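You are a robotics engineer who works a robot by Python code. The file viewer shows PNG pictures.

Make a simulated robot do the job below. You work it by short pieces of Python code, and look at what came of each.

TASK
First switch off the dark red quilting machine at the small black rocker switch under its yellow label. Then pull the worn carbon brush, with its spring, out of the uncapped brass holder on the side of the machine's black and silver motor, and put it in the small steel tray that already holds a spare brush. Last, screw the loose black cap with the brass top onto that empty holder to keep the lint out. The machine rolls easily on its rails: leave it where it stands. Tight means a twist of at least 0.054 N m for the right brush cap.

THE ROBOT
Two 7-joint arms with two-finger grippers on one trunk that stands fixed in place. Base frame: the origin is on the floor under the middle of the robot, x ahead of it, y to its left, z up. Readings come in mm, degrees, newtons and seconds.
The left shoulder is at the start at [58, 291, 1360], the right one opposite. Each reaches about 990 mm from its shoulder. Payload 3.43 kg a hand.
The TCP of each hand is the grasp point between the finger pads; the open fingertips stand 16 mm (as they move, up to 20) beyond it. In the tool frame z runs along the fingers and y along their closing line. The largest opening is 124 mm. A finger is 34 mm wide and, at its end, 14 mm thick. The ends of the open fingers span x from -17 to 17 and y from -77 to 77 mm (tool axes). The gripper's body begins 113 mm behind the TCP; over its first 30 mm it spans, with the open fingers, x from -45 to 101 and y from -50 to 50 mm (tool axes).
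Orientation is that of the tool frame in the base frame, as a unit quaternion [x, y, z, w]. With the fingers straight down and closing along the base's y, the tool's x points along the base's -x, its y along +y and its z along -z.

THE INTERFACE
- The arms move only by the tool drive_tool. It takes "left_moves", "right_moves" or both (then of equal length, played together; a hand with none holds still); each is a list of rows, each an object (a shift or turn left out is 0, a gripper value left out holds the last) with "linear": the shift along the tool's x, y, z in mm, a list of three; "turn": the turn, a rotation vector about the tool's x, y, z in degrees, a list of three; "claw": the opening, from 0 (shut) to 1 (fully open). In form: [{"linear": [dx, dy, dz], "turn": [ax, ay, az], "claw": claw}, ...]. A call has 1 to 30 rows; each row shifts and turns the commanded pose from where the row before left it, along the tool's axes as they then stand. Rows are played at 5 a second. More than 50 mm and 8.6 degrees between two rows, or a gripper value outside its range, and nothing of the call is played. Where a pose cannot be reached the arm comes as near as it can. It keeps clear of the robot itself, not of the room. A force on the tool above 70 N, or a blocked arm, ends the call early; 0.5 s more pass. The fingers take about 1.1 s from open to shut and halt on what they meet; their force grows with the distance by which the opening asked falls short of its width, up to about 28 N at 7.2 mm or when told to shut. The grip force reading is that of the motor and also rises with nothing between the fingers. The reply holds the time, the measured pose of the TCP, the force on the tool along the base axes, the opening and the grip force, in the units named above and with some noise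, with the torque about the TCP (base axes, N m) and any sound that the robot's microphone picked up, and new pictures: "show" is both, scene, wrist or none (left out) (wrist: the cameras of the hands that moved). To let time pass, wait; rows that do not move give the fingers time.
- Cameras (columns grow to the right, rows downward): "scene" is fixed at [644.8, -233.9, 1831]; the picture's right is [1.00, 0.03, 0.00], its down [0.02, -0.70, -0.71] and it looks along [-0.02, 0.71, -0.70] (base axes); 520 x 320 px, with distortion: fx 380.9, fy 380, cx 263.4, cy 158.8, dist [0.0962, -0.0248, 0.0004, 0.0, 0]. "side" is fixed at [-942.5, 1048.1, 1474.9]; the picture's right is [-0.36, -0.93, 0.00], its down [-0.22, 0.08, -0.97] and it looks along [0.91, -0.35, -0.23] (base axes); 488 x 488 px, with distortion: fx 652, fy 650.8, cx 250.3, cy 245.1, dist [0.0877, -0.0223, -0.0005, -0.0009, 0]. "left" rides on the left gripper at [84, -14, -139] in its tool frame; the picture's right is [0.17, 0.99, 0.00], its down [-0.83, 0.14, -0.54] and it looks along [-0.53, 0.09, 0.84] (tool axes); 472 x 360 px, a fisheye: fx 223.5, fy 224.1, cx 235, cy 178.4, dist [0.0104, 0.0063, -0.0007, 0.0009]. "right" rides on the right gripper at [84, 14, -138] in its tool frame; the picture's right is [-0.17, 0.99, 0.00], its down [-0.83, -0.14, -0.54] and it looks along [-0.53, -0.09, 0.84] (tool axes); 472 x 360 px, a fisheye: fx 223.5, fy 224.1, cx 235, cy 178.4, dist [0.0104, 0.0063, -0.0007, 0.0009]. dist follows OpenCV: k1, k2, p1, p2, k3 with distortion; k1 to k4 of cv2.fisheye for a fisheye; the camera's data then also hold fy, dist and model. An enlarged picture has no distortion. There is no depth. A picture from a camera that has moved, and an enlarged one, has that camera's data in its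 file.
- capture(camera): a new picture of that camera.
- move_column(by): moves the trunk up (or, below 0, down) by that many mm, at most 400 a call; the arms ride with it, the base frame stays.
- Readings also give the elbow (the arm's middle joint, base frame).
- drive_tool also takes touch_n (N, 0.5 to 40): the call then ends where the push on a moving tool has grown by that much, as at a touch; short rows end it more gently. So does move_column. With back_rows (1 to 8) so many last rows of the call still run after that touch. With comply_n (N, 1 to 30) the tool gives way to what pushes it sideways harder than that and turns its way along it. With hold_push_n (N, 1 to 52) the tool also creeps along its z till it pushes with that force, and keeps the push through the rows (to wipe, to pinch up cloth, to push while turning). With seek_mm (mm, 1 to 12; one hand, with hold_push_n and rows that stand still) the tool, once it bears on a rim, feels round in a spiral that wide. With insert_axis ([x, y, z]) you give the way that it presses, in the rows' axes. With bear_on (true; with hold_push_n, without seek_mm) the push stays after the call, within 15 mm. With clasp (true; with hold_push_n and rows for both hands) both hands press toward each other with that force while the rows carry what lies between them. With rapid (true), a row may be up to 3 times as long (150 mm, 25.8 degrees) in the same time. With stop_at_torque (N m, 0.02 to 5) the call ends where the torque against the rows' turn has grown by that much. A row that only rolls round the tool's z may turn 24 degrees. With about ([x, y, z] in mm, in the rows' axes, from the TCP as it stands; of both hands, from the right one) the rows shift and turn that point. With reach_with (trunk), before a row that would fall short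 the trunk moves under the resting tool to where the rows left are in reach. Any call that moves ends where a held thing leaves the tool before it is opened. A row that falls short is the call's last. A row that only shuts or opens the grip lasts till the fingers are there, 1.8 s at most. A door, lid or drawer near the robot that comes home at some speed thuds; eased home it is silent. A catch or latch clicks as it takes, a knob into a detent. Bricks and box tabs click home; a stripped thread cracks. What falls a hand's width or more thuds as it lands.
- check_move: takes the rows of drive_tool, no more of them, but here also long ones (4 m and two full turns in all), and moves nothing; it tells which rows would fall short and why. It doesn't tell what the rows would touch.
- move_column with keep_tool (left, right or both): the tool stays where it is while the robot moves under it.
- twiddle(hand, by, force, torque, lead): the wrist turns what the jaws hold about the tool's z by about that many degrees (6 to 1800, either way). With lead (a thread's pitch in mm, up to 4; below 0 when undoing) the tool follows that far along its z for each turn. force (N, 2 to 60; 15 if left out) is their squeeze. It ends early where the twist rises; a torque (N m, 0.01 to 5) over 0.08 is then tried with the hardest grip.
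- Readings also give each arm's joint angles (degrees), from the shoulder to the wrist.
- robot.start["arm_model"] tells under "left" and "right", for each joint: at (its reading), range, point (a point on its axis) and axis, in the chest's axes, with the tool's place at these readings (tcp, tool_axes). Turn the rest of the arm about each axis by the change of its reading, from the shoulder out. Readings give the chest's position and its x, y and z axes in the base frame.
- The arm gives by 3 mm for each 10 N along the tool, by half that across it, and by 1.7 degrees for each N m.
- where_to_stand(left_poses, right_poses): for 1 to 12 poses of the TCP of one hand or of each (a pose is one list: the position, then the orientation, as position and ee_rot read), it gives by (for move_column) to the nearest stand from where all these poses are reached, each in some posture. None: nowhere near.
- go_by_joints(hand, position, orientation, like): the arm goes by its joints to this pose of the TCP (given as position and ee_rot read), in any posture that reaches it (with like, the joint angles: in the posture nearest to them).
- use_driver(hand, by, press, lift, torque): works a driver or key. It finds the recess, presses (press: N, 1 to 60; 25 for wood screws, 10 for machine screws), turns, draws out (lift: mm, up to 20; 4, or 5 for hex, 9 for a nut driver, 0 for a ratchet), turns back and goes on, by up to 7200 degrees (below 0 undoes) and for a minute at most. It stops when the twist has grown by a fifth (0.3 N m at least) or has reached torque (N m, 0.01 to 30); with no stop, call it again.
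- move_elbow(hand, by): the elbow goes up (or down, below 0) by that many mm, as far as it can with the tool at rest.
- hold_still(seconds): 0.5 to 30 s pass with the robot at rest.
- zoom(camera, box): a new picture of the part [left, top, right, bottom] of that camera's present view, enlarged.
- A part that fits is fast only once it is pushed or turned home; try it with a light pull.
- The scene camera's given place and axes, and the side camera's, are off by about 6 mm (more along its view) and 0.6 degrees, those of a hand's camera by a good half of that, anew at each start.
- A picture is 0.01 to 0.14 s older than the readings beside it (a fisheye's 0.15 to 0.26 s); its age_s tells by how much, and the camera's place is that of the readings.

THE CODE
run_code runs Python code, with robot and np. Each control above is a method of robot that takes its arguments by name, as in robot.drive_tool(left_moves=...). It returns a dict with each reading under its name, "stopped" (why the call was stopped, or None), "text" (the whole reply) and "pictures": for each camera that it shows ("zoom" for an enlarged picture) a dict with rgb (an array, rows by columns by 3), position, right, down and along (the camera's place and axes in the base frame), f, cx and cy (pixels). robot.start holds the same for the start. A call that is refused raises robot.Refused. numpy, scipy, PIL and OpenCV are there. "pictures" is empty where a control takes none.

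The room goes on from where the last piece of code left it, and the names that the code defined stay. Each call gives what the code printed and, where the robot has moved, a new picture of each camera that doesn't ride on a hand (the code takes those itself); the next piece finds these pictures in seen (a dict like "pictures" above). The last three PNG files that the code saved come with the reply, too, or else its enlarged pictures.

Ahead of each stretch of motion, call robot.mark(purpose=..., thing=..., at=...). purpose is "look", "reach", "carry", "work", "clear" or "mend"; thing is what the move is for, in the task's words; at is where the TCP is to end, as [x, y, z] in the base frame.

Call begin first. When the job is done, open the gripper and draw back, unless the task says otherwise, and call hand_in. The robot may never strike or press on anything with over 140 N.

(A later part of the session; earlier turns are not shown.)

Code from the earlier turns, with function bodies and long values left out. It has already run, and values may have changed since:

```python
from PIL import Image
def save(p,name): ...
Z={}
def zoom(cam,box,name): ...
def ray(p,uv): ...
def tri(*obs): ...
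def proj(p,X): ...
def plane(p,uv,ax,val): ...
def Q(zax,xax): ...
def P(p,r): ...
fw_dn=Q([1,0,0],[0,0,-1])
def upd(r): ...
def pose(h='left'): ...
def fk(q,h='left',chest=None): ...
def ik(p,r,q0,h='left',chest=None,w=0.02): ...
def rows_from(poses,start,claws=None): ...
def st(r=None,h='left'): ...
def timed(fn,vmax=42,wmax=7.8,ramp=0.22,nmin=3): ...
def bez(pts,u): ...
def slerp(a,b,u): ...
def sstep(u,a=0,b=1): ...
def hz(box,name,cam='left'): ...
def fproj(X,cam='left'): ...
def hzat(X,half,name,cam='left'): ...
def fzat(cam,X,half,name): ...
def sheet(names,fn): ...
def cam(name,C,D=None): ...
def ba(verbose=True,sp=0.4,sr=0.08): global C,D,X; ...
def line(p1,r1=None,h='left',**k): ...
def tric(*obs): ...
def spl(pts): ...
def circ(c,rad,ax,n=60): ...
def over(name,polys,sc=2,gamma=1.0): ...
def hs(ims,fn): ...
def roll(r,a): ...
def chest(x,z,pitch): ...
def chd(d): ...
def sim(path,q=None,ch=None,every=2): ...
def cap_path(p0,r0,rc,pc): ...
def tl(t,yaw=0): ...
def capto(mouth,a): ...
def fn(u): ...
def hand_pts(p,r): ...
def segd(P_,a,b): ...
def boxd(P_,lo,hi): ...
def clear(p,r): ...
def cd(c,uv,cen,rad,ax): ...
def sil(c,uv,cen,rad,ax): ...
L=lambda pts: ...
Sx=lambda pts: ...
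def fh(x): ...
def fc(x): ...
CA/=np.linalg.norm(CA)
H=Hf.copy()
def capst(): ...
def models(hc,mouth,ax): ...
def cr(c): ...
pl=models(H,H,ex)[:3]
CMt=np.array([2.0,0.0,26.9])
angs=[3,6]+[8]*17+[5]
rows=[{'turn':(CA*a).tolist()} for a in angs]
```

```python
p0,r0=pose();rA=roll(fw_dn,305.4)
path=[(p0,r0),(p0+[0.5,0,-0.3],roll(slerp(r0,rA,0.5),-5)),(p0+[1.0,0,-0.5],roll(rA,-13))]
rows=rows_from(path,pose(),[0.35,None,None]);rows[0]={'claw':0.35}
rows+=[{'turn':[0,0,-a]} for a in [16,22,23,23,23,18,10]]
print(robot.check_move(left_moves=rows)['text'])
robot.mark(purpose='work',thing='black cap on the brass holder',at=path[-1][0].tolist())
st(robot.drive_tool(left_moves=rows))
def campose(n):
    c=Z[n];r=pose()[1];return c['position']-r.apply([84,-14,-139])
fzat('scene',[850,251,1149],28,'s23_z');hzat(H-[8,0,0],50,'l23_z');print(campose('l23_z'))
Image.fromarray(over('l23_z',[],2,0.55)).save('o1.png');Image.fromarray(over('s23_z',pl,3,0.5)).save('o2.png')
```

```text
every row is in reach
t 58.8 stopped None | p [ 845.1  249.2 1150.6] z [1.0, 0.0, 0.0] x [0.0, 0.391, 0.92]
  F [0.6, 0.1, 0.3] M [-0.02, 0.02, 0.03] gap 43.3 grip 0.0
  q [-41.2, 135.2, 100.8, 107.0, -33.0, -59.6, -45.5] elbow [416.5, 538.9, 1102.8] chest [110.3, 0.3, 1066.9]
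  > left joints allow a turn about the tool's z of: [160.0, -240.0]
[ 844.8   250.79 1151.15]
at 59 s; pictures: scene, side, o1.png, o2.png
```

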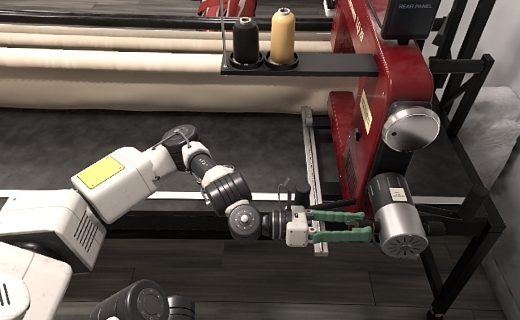

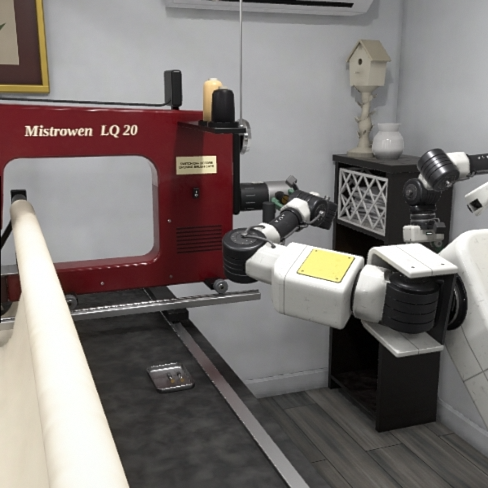

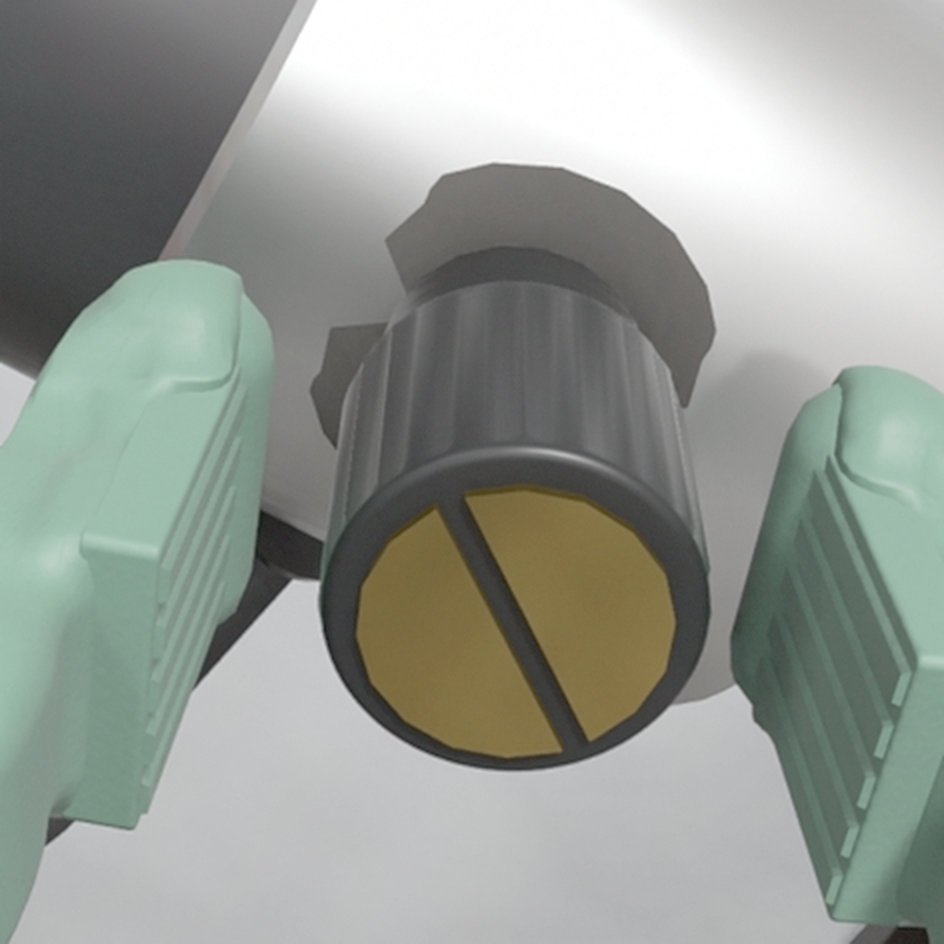

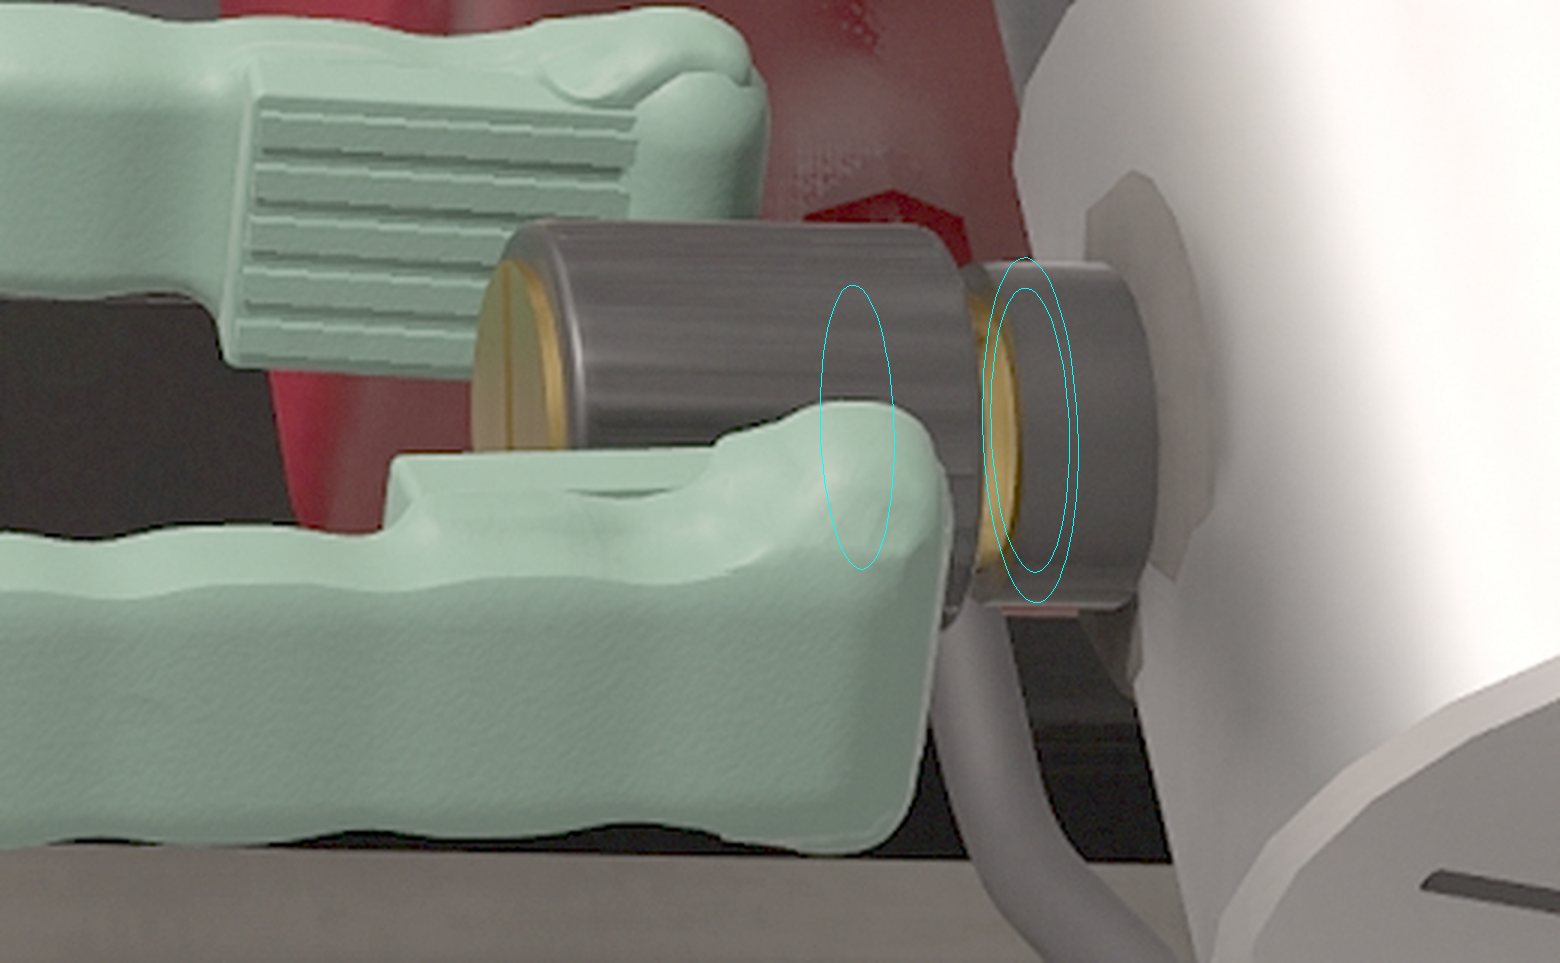

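```python
st(robot.drive_tool(left_moves=[{'claw':28.5/124}]))
angs=[3,6]+[8]*17+[5]
rows=[{'turn':[0,0,a],'linear':[0,0,a/150*2.0]} for a in angs]
st(robot.drive_tool(left_moves=rows,stop_at_torque=0.08))
fzat('scene',[850,251,1149],28,'s24_z');hzat(H-[8,0,0],50,'l24_z');print(campose('l24_z'))
Image.fromarray(over('l24_z',[],1,0.55)).save('o1.png');Image.fromarray(np.hstack([over(n,[],3,0.5)[150:700,850:1250] for n in ['s20_z','s23_z','s24_z']])).save('o2.png')
```

```text
t 59.3 stopped None | p [ 845.8  249.8 1150.7] z [1.0, 0.0, 0.0] x [0.0, 0.391, 0.92]
  F [0.8, 0.0, 0.4] M [-0.03, 0.0, -0.02] gap 31.0 grip 5.5
  q [-41.3, 135.2, 100.7, 107.0, -32.8, -59.7, -45.6] elbow [416.5, 538.9, 1102.8] chest [110.3, 0.2, 1066.8]
  > left joints allow a turn about the tool's z of: [160.0, -240.0]
t 63.7 stopped None | p [ 847.1  249.7 1149.3] z [1.0, -0.003, -0.002] x [-0.003, -0.795, -0.607]
  F [-2.0, -0.5, 0.5] M [-0.03, 0.05, 0.01] gap 31.0 grip 5.2
  q [-5.9, 145.1, 51.5, 107.0, -27.5, -51.7, -163.0] elbow [373.5, 492.7, 1268.1] chest [109.2, 0.6, 1066.6]
  > left joints allow a turn about the tool's z of: [10.0, -360.0]
[ 847.27  251.4  1151.6 ]
at 64 s; pictures: scene, side, o1.png, o2.png
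```

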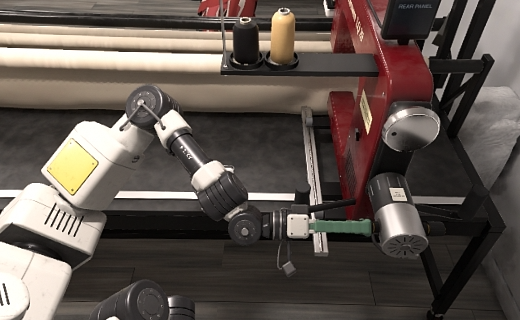

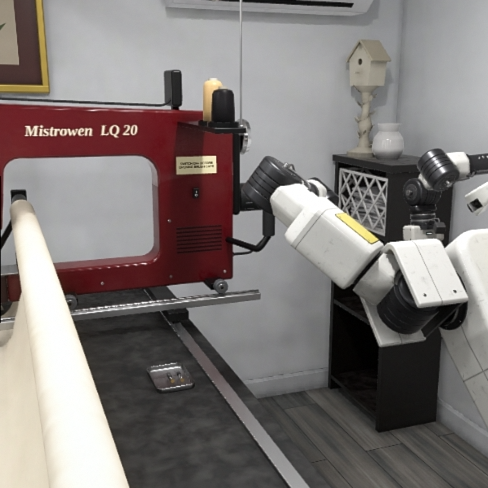

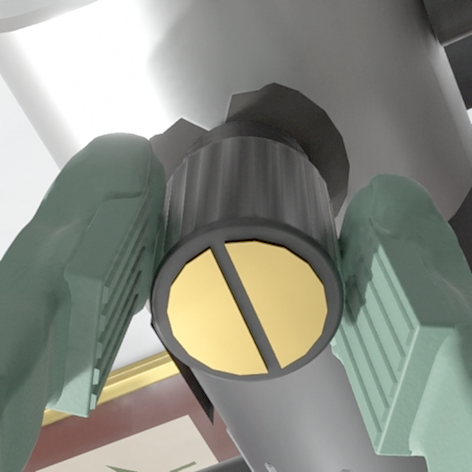

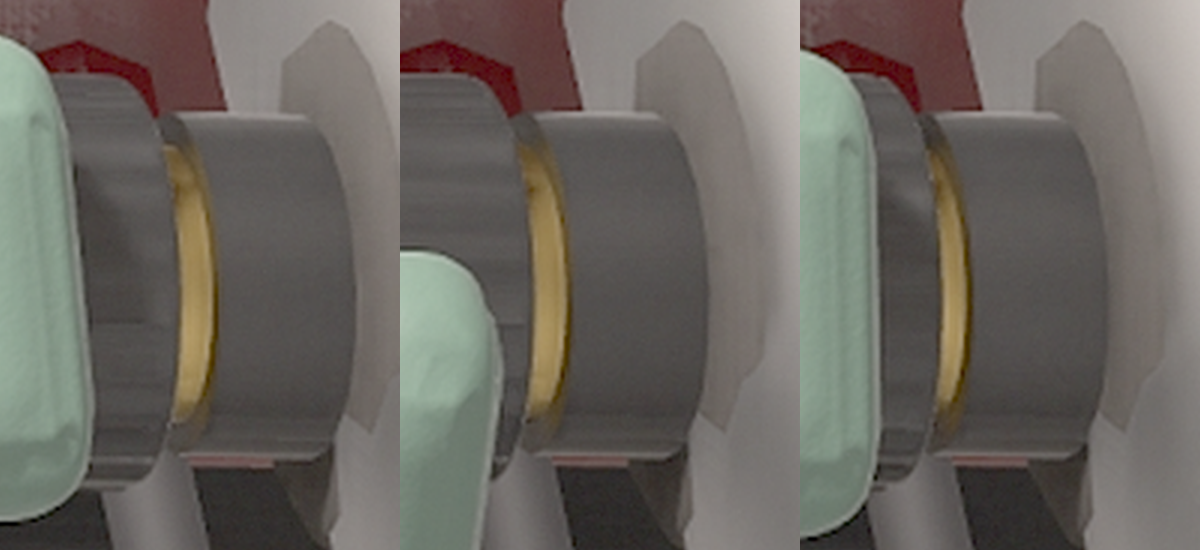

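```python
def regrip(mm=27.7):
    rows=[{'claw':0.33}]+[{'turn':[0,0,-a]} for a in [8,16,21,21,21,21,20,14,8]]+[{'claw':mm/124}]
    st(robot.drive_tool(left_moves=rows))
def stroke(tag,tq=0.08,adv=0.6):
    hzat(H-[8,0,0],50,'l%s_a'%tag)
    rows=[{'turn':[0,0,a],'linear':[0,0,a/150*adv]} for a in angs]
    st(robot.drive_tool(left_moves=rows,stop_at_torque=tq))
    fzat('scene',[850,251,1149],28,'s%s_z'%tag);hzat(H-[8,0,0],50,'l%s_z'%tag);print(campose('l%s_z'%tag));capst()
    ims=[over('l%s_a'%tag,[],1,0.55),over('l%s_z'%tag,[],1,0.55),over('s%s_z'%tag,[],3,0.5)[190:662,850:1250]]
    Image.fromarray(np.hstack(ims)).save('k%s.png'%tag)
regrip();stroke('25')
```

```text
t 67.4 stopped None | p [ 848.2  250.6 1150.5] z [1.0, 0.0, 0.0] x [0.0, 0.391, 0.92]
  F [-0.7, -0.3, -0.3] M [0.01, 0.03, 0.04] gap 31.0 grip 7.7
  q [-40.8, 135.4, 100.1, 106.5, -32.8, -59.4, -45.5] elbow [415.8, 539.5, 1105.9] chest [110.1, 0.8, 1065.4]
  > left joints allow a turn about the tool's z of: [160.0, -240.0]
t 71.8 stopped None | p [ 848.2  250.6 1150.7] z [1.0, 0.001, -0.002] x [-0.001, -0.797, -0.605]
  F [2.3, 0.1, -0.4] M [-0.02, -0.01, 0.01] gap 31.0 grip 8.1
  q [-5.4, 145.5, 51.2, 106.9, -27.9, -51.5, -162.1] elbow [376.4, 489.3, 1267.1] chest [110.0, -0.5, 1064.5]
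  > left joints allow a turn about the tool's z of: [10.0, -360.0]
[ 846.83  250.36 1150.37]
  mouth-holder [ 9.43 -3.44 -2.64] axis deg [-2.8 -2.7] roll 307.1
at 72 s; pictures: scene, side, k25.png
```

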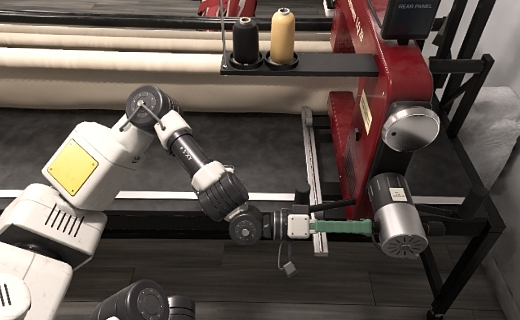

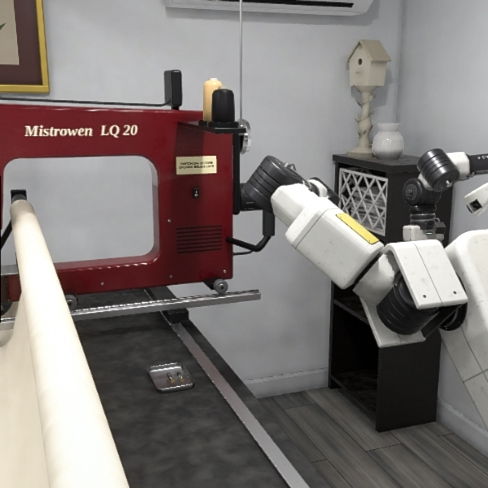

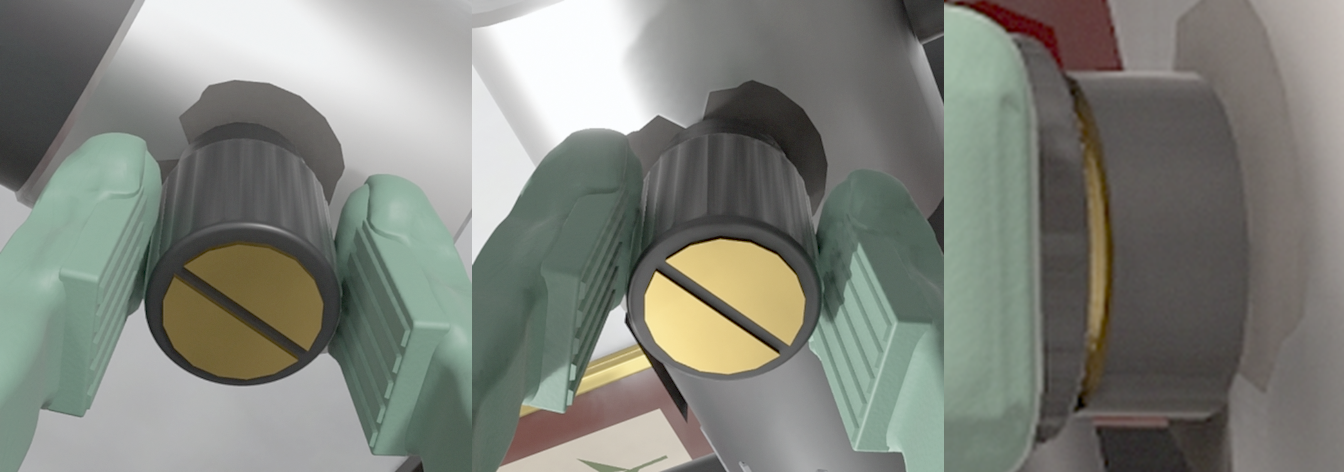

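```python
regrip();stroke('26',adv=1.2)
```

```text
t 75.2 stopped None | p [ 847.9  250.8 1151.1] z [1.0, 0.0, 0.001] x [-0.001, 0.394, 0.919]
  F [0.1, 0.3, 0.9] M [0.0, -0.01, -0.01] gap 31.0 grip 7.4
  q [-41.6, 135.3, 101.2, 106.7, -32.6, -59.6, -46.2] elbow [418.5, 539.9, 1100.8] chest [110.2, -1.3, 1065.8]
  > left joints allow a turn about the tool's z of: [160.0, -240.0]
t 78.1 stopped stopped in row 12 (left hand): the torque grew by the amount asked; the commanded pose is now the measured one | p [ 848.   249.6 1150.4] z [1.0, -0.001, 0.001] x [-0.001, -0.847, 0.532]
  F [-0.6, -0.3, 0.3] M [0.05, 0.01, 0.01] gap 31.0 grip 8.0
  q [-20.9, 137.8, 73.6, 106.7, -31.2, -55.3, -108.7] elbow [396.9, 529.4, 1192.6] chest [110.4, -1.3, 1065.9]
  > left joints allow a turn about the tool's z of: [80.0, -330.0]
  > stopped in row 12 (left hand): the torque grew by the amount asked; the commanded pose is now the measured one
[ 847.41  251.2  1150.95]
  mouth-holder [ 9.23 -4.84  1.57] axis deg [-3.4  1.8] roll 237.9
at 78 s; pictures: scene, side, k26.png
```

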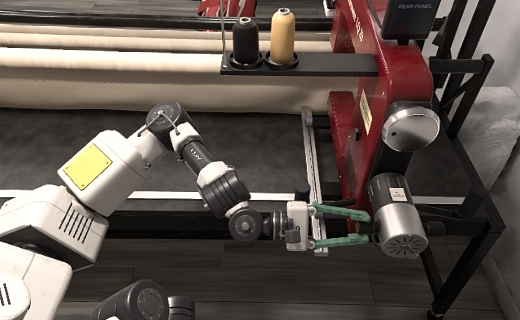

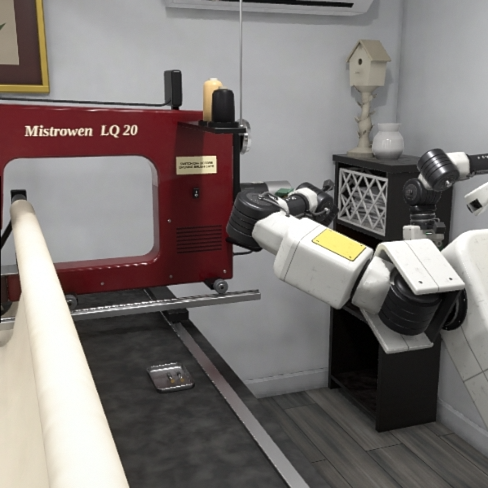

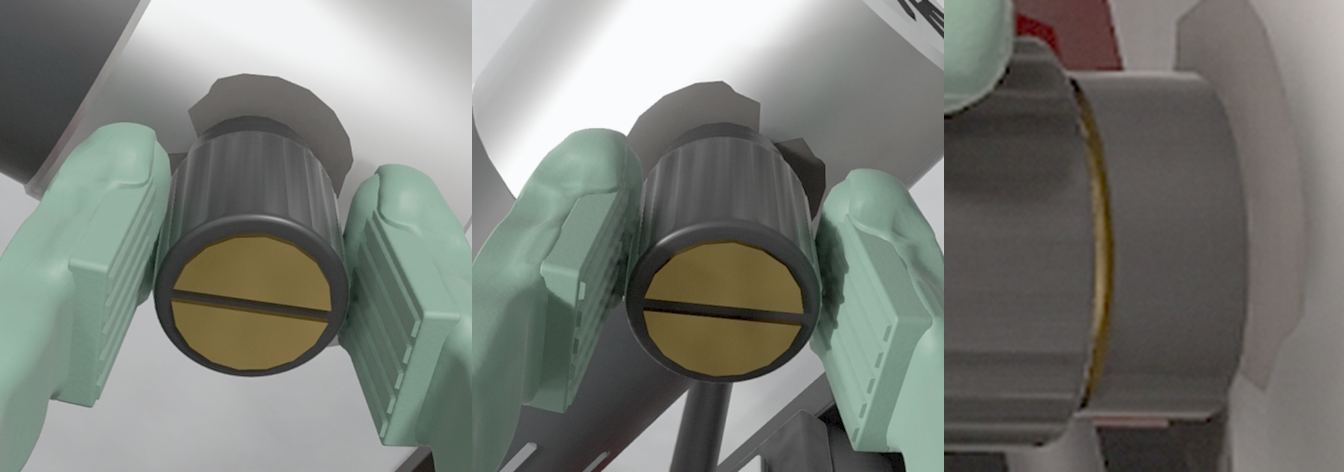

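```python
st(robot.hold_still(seconds=0.6))
st(robot.drive_tool(left_moves=[{'turn':[0,0,1.5]}]*6+[{'turn':[0,0,0]}]*4,stop_at_torque=0.15));capst()
hzat(H-[8,0,0],50,'l27_z');fzat('scene',[850,251,1149],28,'s27_z')
Image.fromarray(np.hstack([over('l26_z',[],2,0.55)[200:850,200:800],over('l27_z',[],2,0.55)[200:850,200:800]])).save('k27.png')
```

```text
t 78.7 stopped None | p [ 848.   249.6 1150.4] z [1.0, -0.001, 0.001] x [-0.001, -0.847, 0.532]
  F [-0.7, 0.3, 0.3] M [0.1, 0.02, 0.0] gap 31.0 grip 7.7
  q [-20.9, 137.8, 73.6, 106.7, -31.2, -55.3, -108.7] elbow [396.9, 529.4, 1192.6] chest [110.3, -1.3, 1065.9]
t 81.2 stopped None | p [ 848.   249.8 1150.2] z [1.0, -0.001, 0.004] x [-0.003, -0.919, 0.394]
  F [0.3, -1.1, -0.5] M [-0.03, 0.04, -0.04] gap 30.5 grip 6.5
  q [-18.4, 138.5, 69.7, 106.8, -30.0, -55.0, -115.8] elbow [392.8, 521.9, 1203.5] chest [110.3, -1.5, 1065.9]
  > left joints allow a turn about the tool's z of: [70.0, -330.0]
  mouth-holder [ 9.22 -4.91  0.91] axis deg [-3.7  1.4] roll 246.8
at 81 s; pictures: scene, side, k27.png
```

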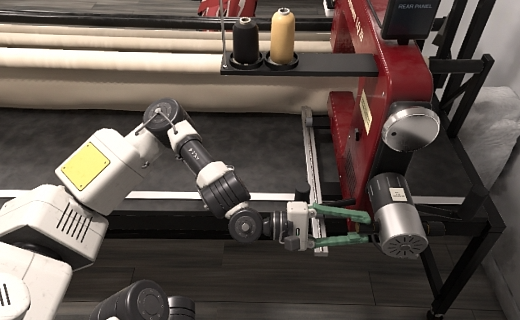

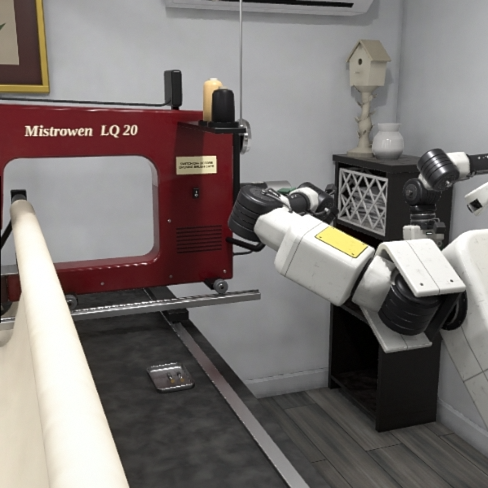

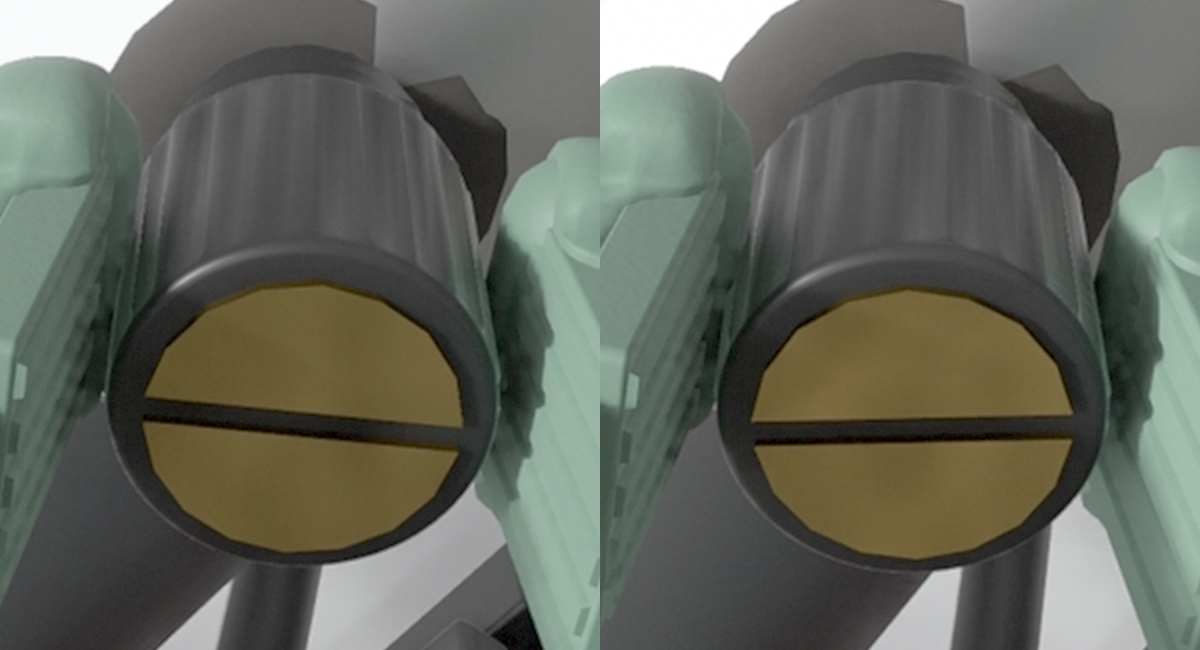

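```python
st(robot.drive_tool(left_moves=[{'claw':24.6/124}]+[{'turn':[0,0,0]}]*3))
hzat(H-[8,0,0],50,'l28_a')
st(robot.drive_tool(left_moves=[{'turn':[0,0,0.8]}]*25,stop_at_torque=0.10));capst()
st(robot.hold_still(seconds=0.6))
hzat(H-[8,0,0],50,'l28_z');fzat('scene',[850,251,1149],28,'s28_z')
Image.fromarray(np.hstack([over('l28_a',[],2,0.55)[200:850,200:800],over('l28_z',[],2,0.55)[200:850,200:800]])).save('k28.png')
Image.fromarray(np.hstack([over(n,[],3,0.5)[150:700,430:1130] for n in ['s26_z','s28_z']])).save('k28s.png')
```

```text
t 82.4 stopped None | p [ 848.1  249.8 1150.2] z [1.0, -0.001, 0.004] x [-0.003, -0.919, 0.394]
  F [-0.4, -0.6, 0.5] M [-0.05, -0.02, 0.02] gap 30.5 grip 15.5
  q [-18.4, 138.5, 69.7, 106.8, -30.0, -55.0, -115.7] elbow [392.8, 521.9, 1203.5] chest [110.3, -1.3, 1065.9]
  > left joints allow a turn about the tool's z of: [70.0, -330.0]
t 85.2 stopped stopped in row 8 (left hand): the torque grew by the amount asked; the commanded pose is now the measured one | p [ 848.1  249.8 1150.1] z [1.0, -0.001, 0.003] x [-0.001, -0.948, 0.319]
  F [0.1, -0.1, 0.8] M [0.08, 0.06, -0.01] gap 30.5 grip 16.2
  q [-17.9, 138.8, 69.0, 106.7, -30.1, -54.8, -119.7] elbow [396.5, 522.2, 1208.1] chest [110.1, -1.3, 1066.3]
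  > left joints allow a turn about the tool's z of: [60.0, -340.0]
  > stopped in row 8 (left hand): the torque grew by the amount asked; the commanded pose is now the measured one
  mouth-holder [ 9.33 -4.99  0.48] axis deg [-3.7  1.1] roll 251.4
t 85.8 stopped None | p [ 848.1  249.8 1150.1] z [1.0, -0.001, 0.003] x [-0.001, -0.948, 0.319]
  F [-0.2, 0.5, 0.1] M [0.08, 0.01, 0.02] gap 30.5 grip 16.3
  q [-17.9, 138.8, 69.0, 106.7, -30.1, -54.8, -119.7] elbow [396.5, 522.2, 1208.1] chest [110.2, -1.3, 1066.2]
at 86 s; pictures: scene, side, k28.png, k28s.png
```

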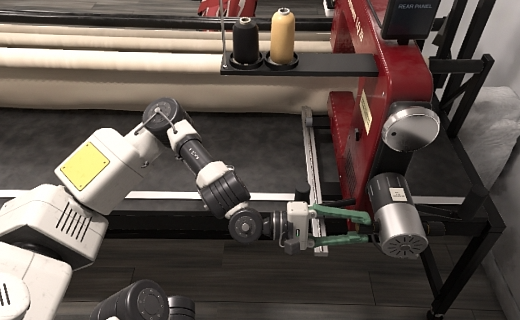

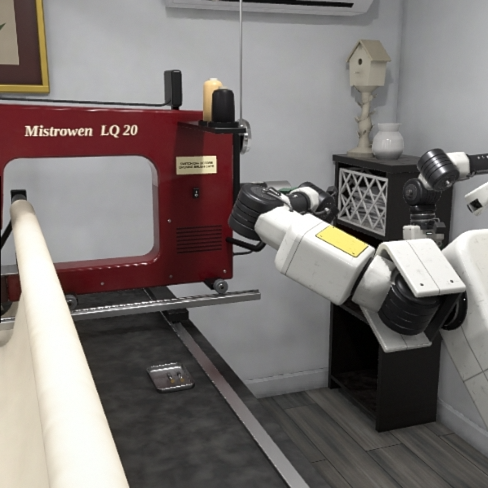

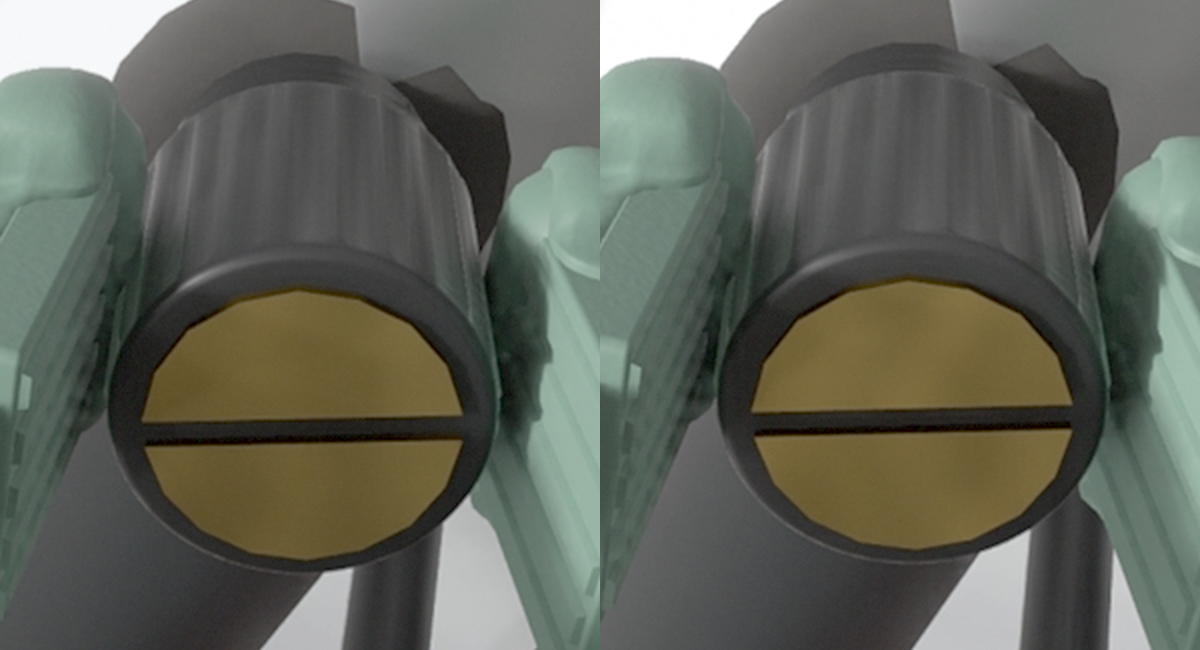

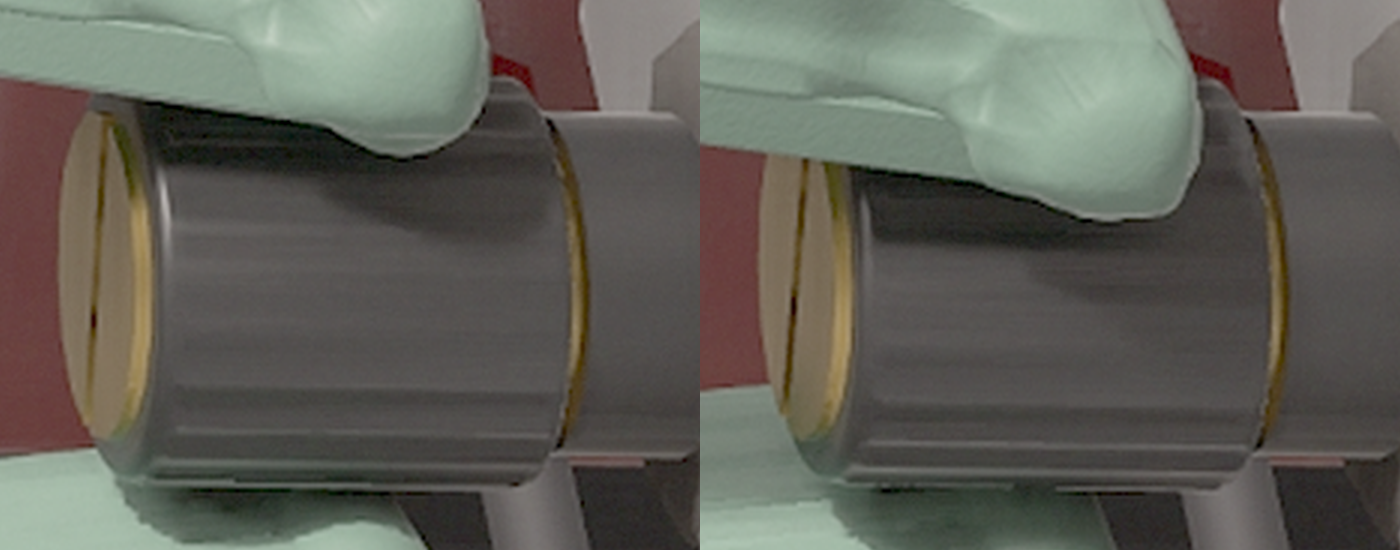

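```python
p0,r0=pose();tgt=p0+[-90,0,0]
path=line(tgt,vmax=22);n=len(path)
rows=[{'claw':0.42}]+rows_from(path,pose(),[min(1,0.42+0.58*(i+1)/(n-1)) for i in range(n)])
t=robot.check_move(left_moves=rows)['text'];print(t);assert t.startswith('every')
robot.mark(purpose='clear',thing='black cap on the brass holder',at=tgt.tolist())
st(robot.drive_tool(left_moves=rows))
fzat('scene',[850,251,1149],28,'s29_z');zoom('scene',[345,170,435,260],'s29_motor');zoom('scene',[325,85,411,171],'s29_sw');zoom('side',[125,315,210,400],'d29_tray');zoom('side',[155,145,240,230],'d29_sw')
Image.fromarray(np.hstack([over(n,[],3,0.5)[150:700,430:1130] for n in ['s28_z','s29_z']])).save('k29.png')
Image.fromarray(np.vstack([np.hstack([Z[n]['rgb'] for n in row]) for row in (['s_motor','s29_motor'],['s_sw','s29_sw'])])).save('k29b.png')
sheet(['d29_tray','d29_sw'],'k29c.png')
```

```text
every row is in reach
t 88.5 stopped None | p [ 756.2  250.2 1150.2] z [1.0, -0.0, 0.005] x [-0.002, -0.947, 0.321]
  F [0.7, -0.5, 0.0] M [0.0, -0.02, -0.04] gap 123.9 grip 0.1
  q [-14.6, 135.8, 75.6, 123.3, -57.8, -60.9, -95.9] elbow [374.1, 537.7, 1217.6] chest [110.2, -1.4, 1066.1]
  > left joints allow a turn about the tool's z of: [90.0, -300.0]
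at 88 s; pictures: scene, side, k29.png, k29b.png, k29c.png
```

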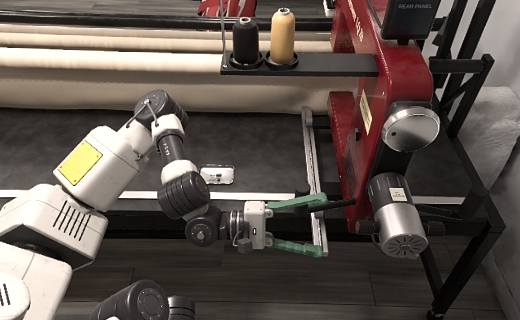

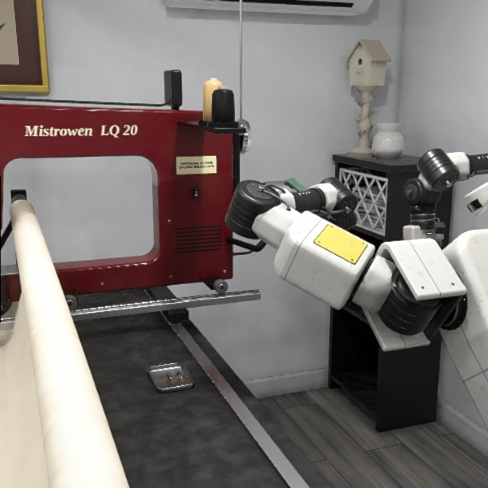

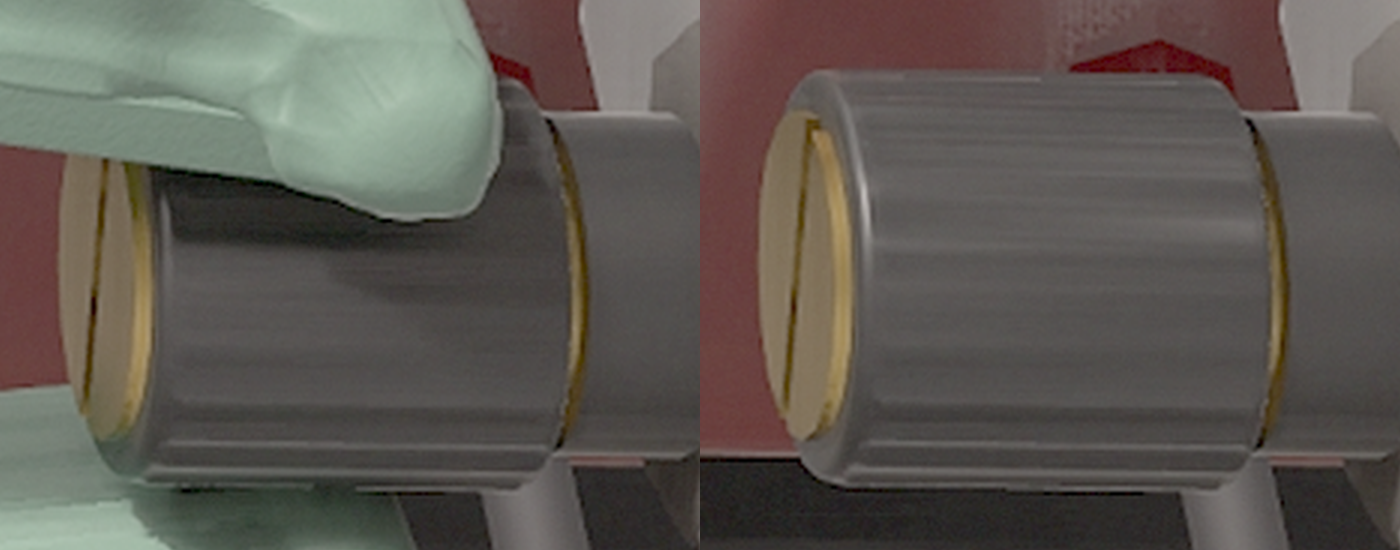

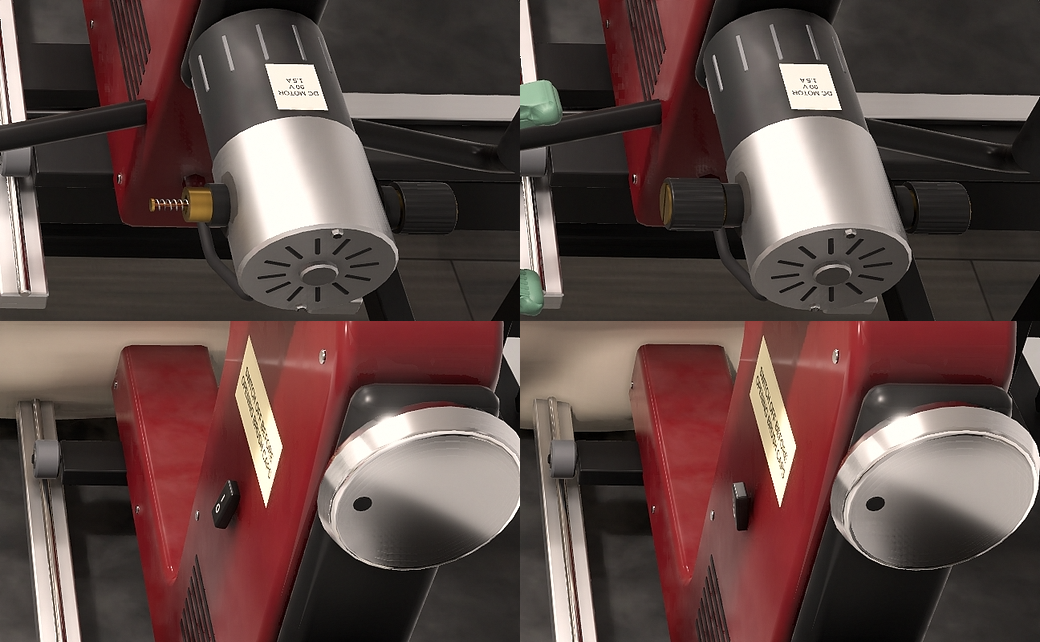

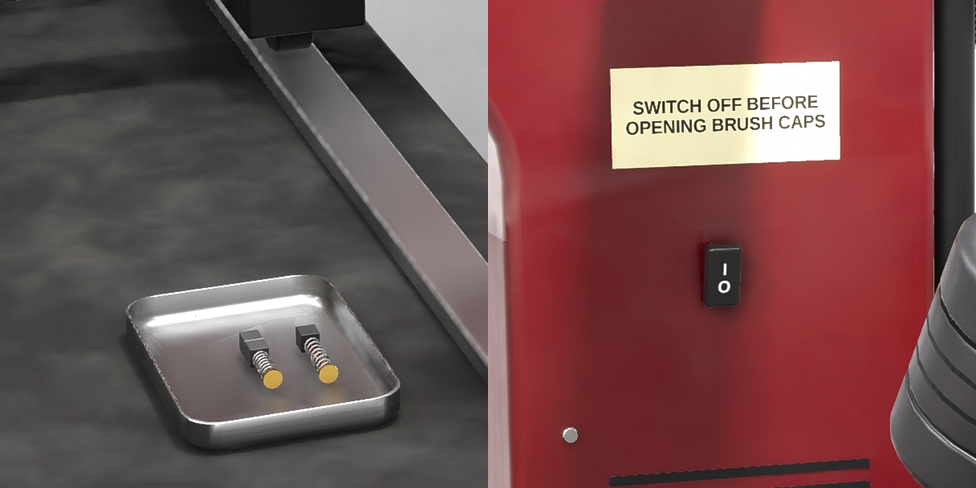

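Request:
hand_in()

```text
Handed in.
```

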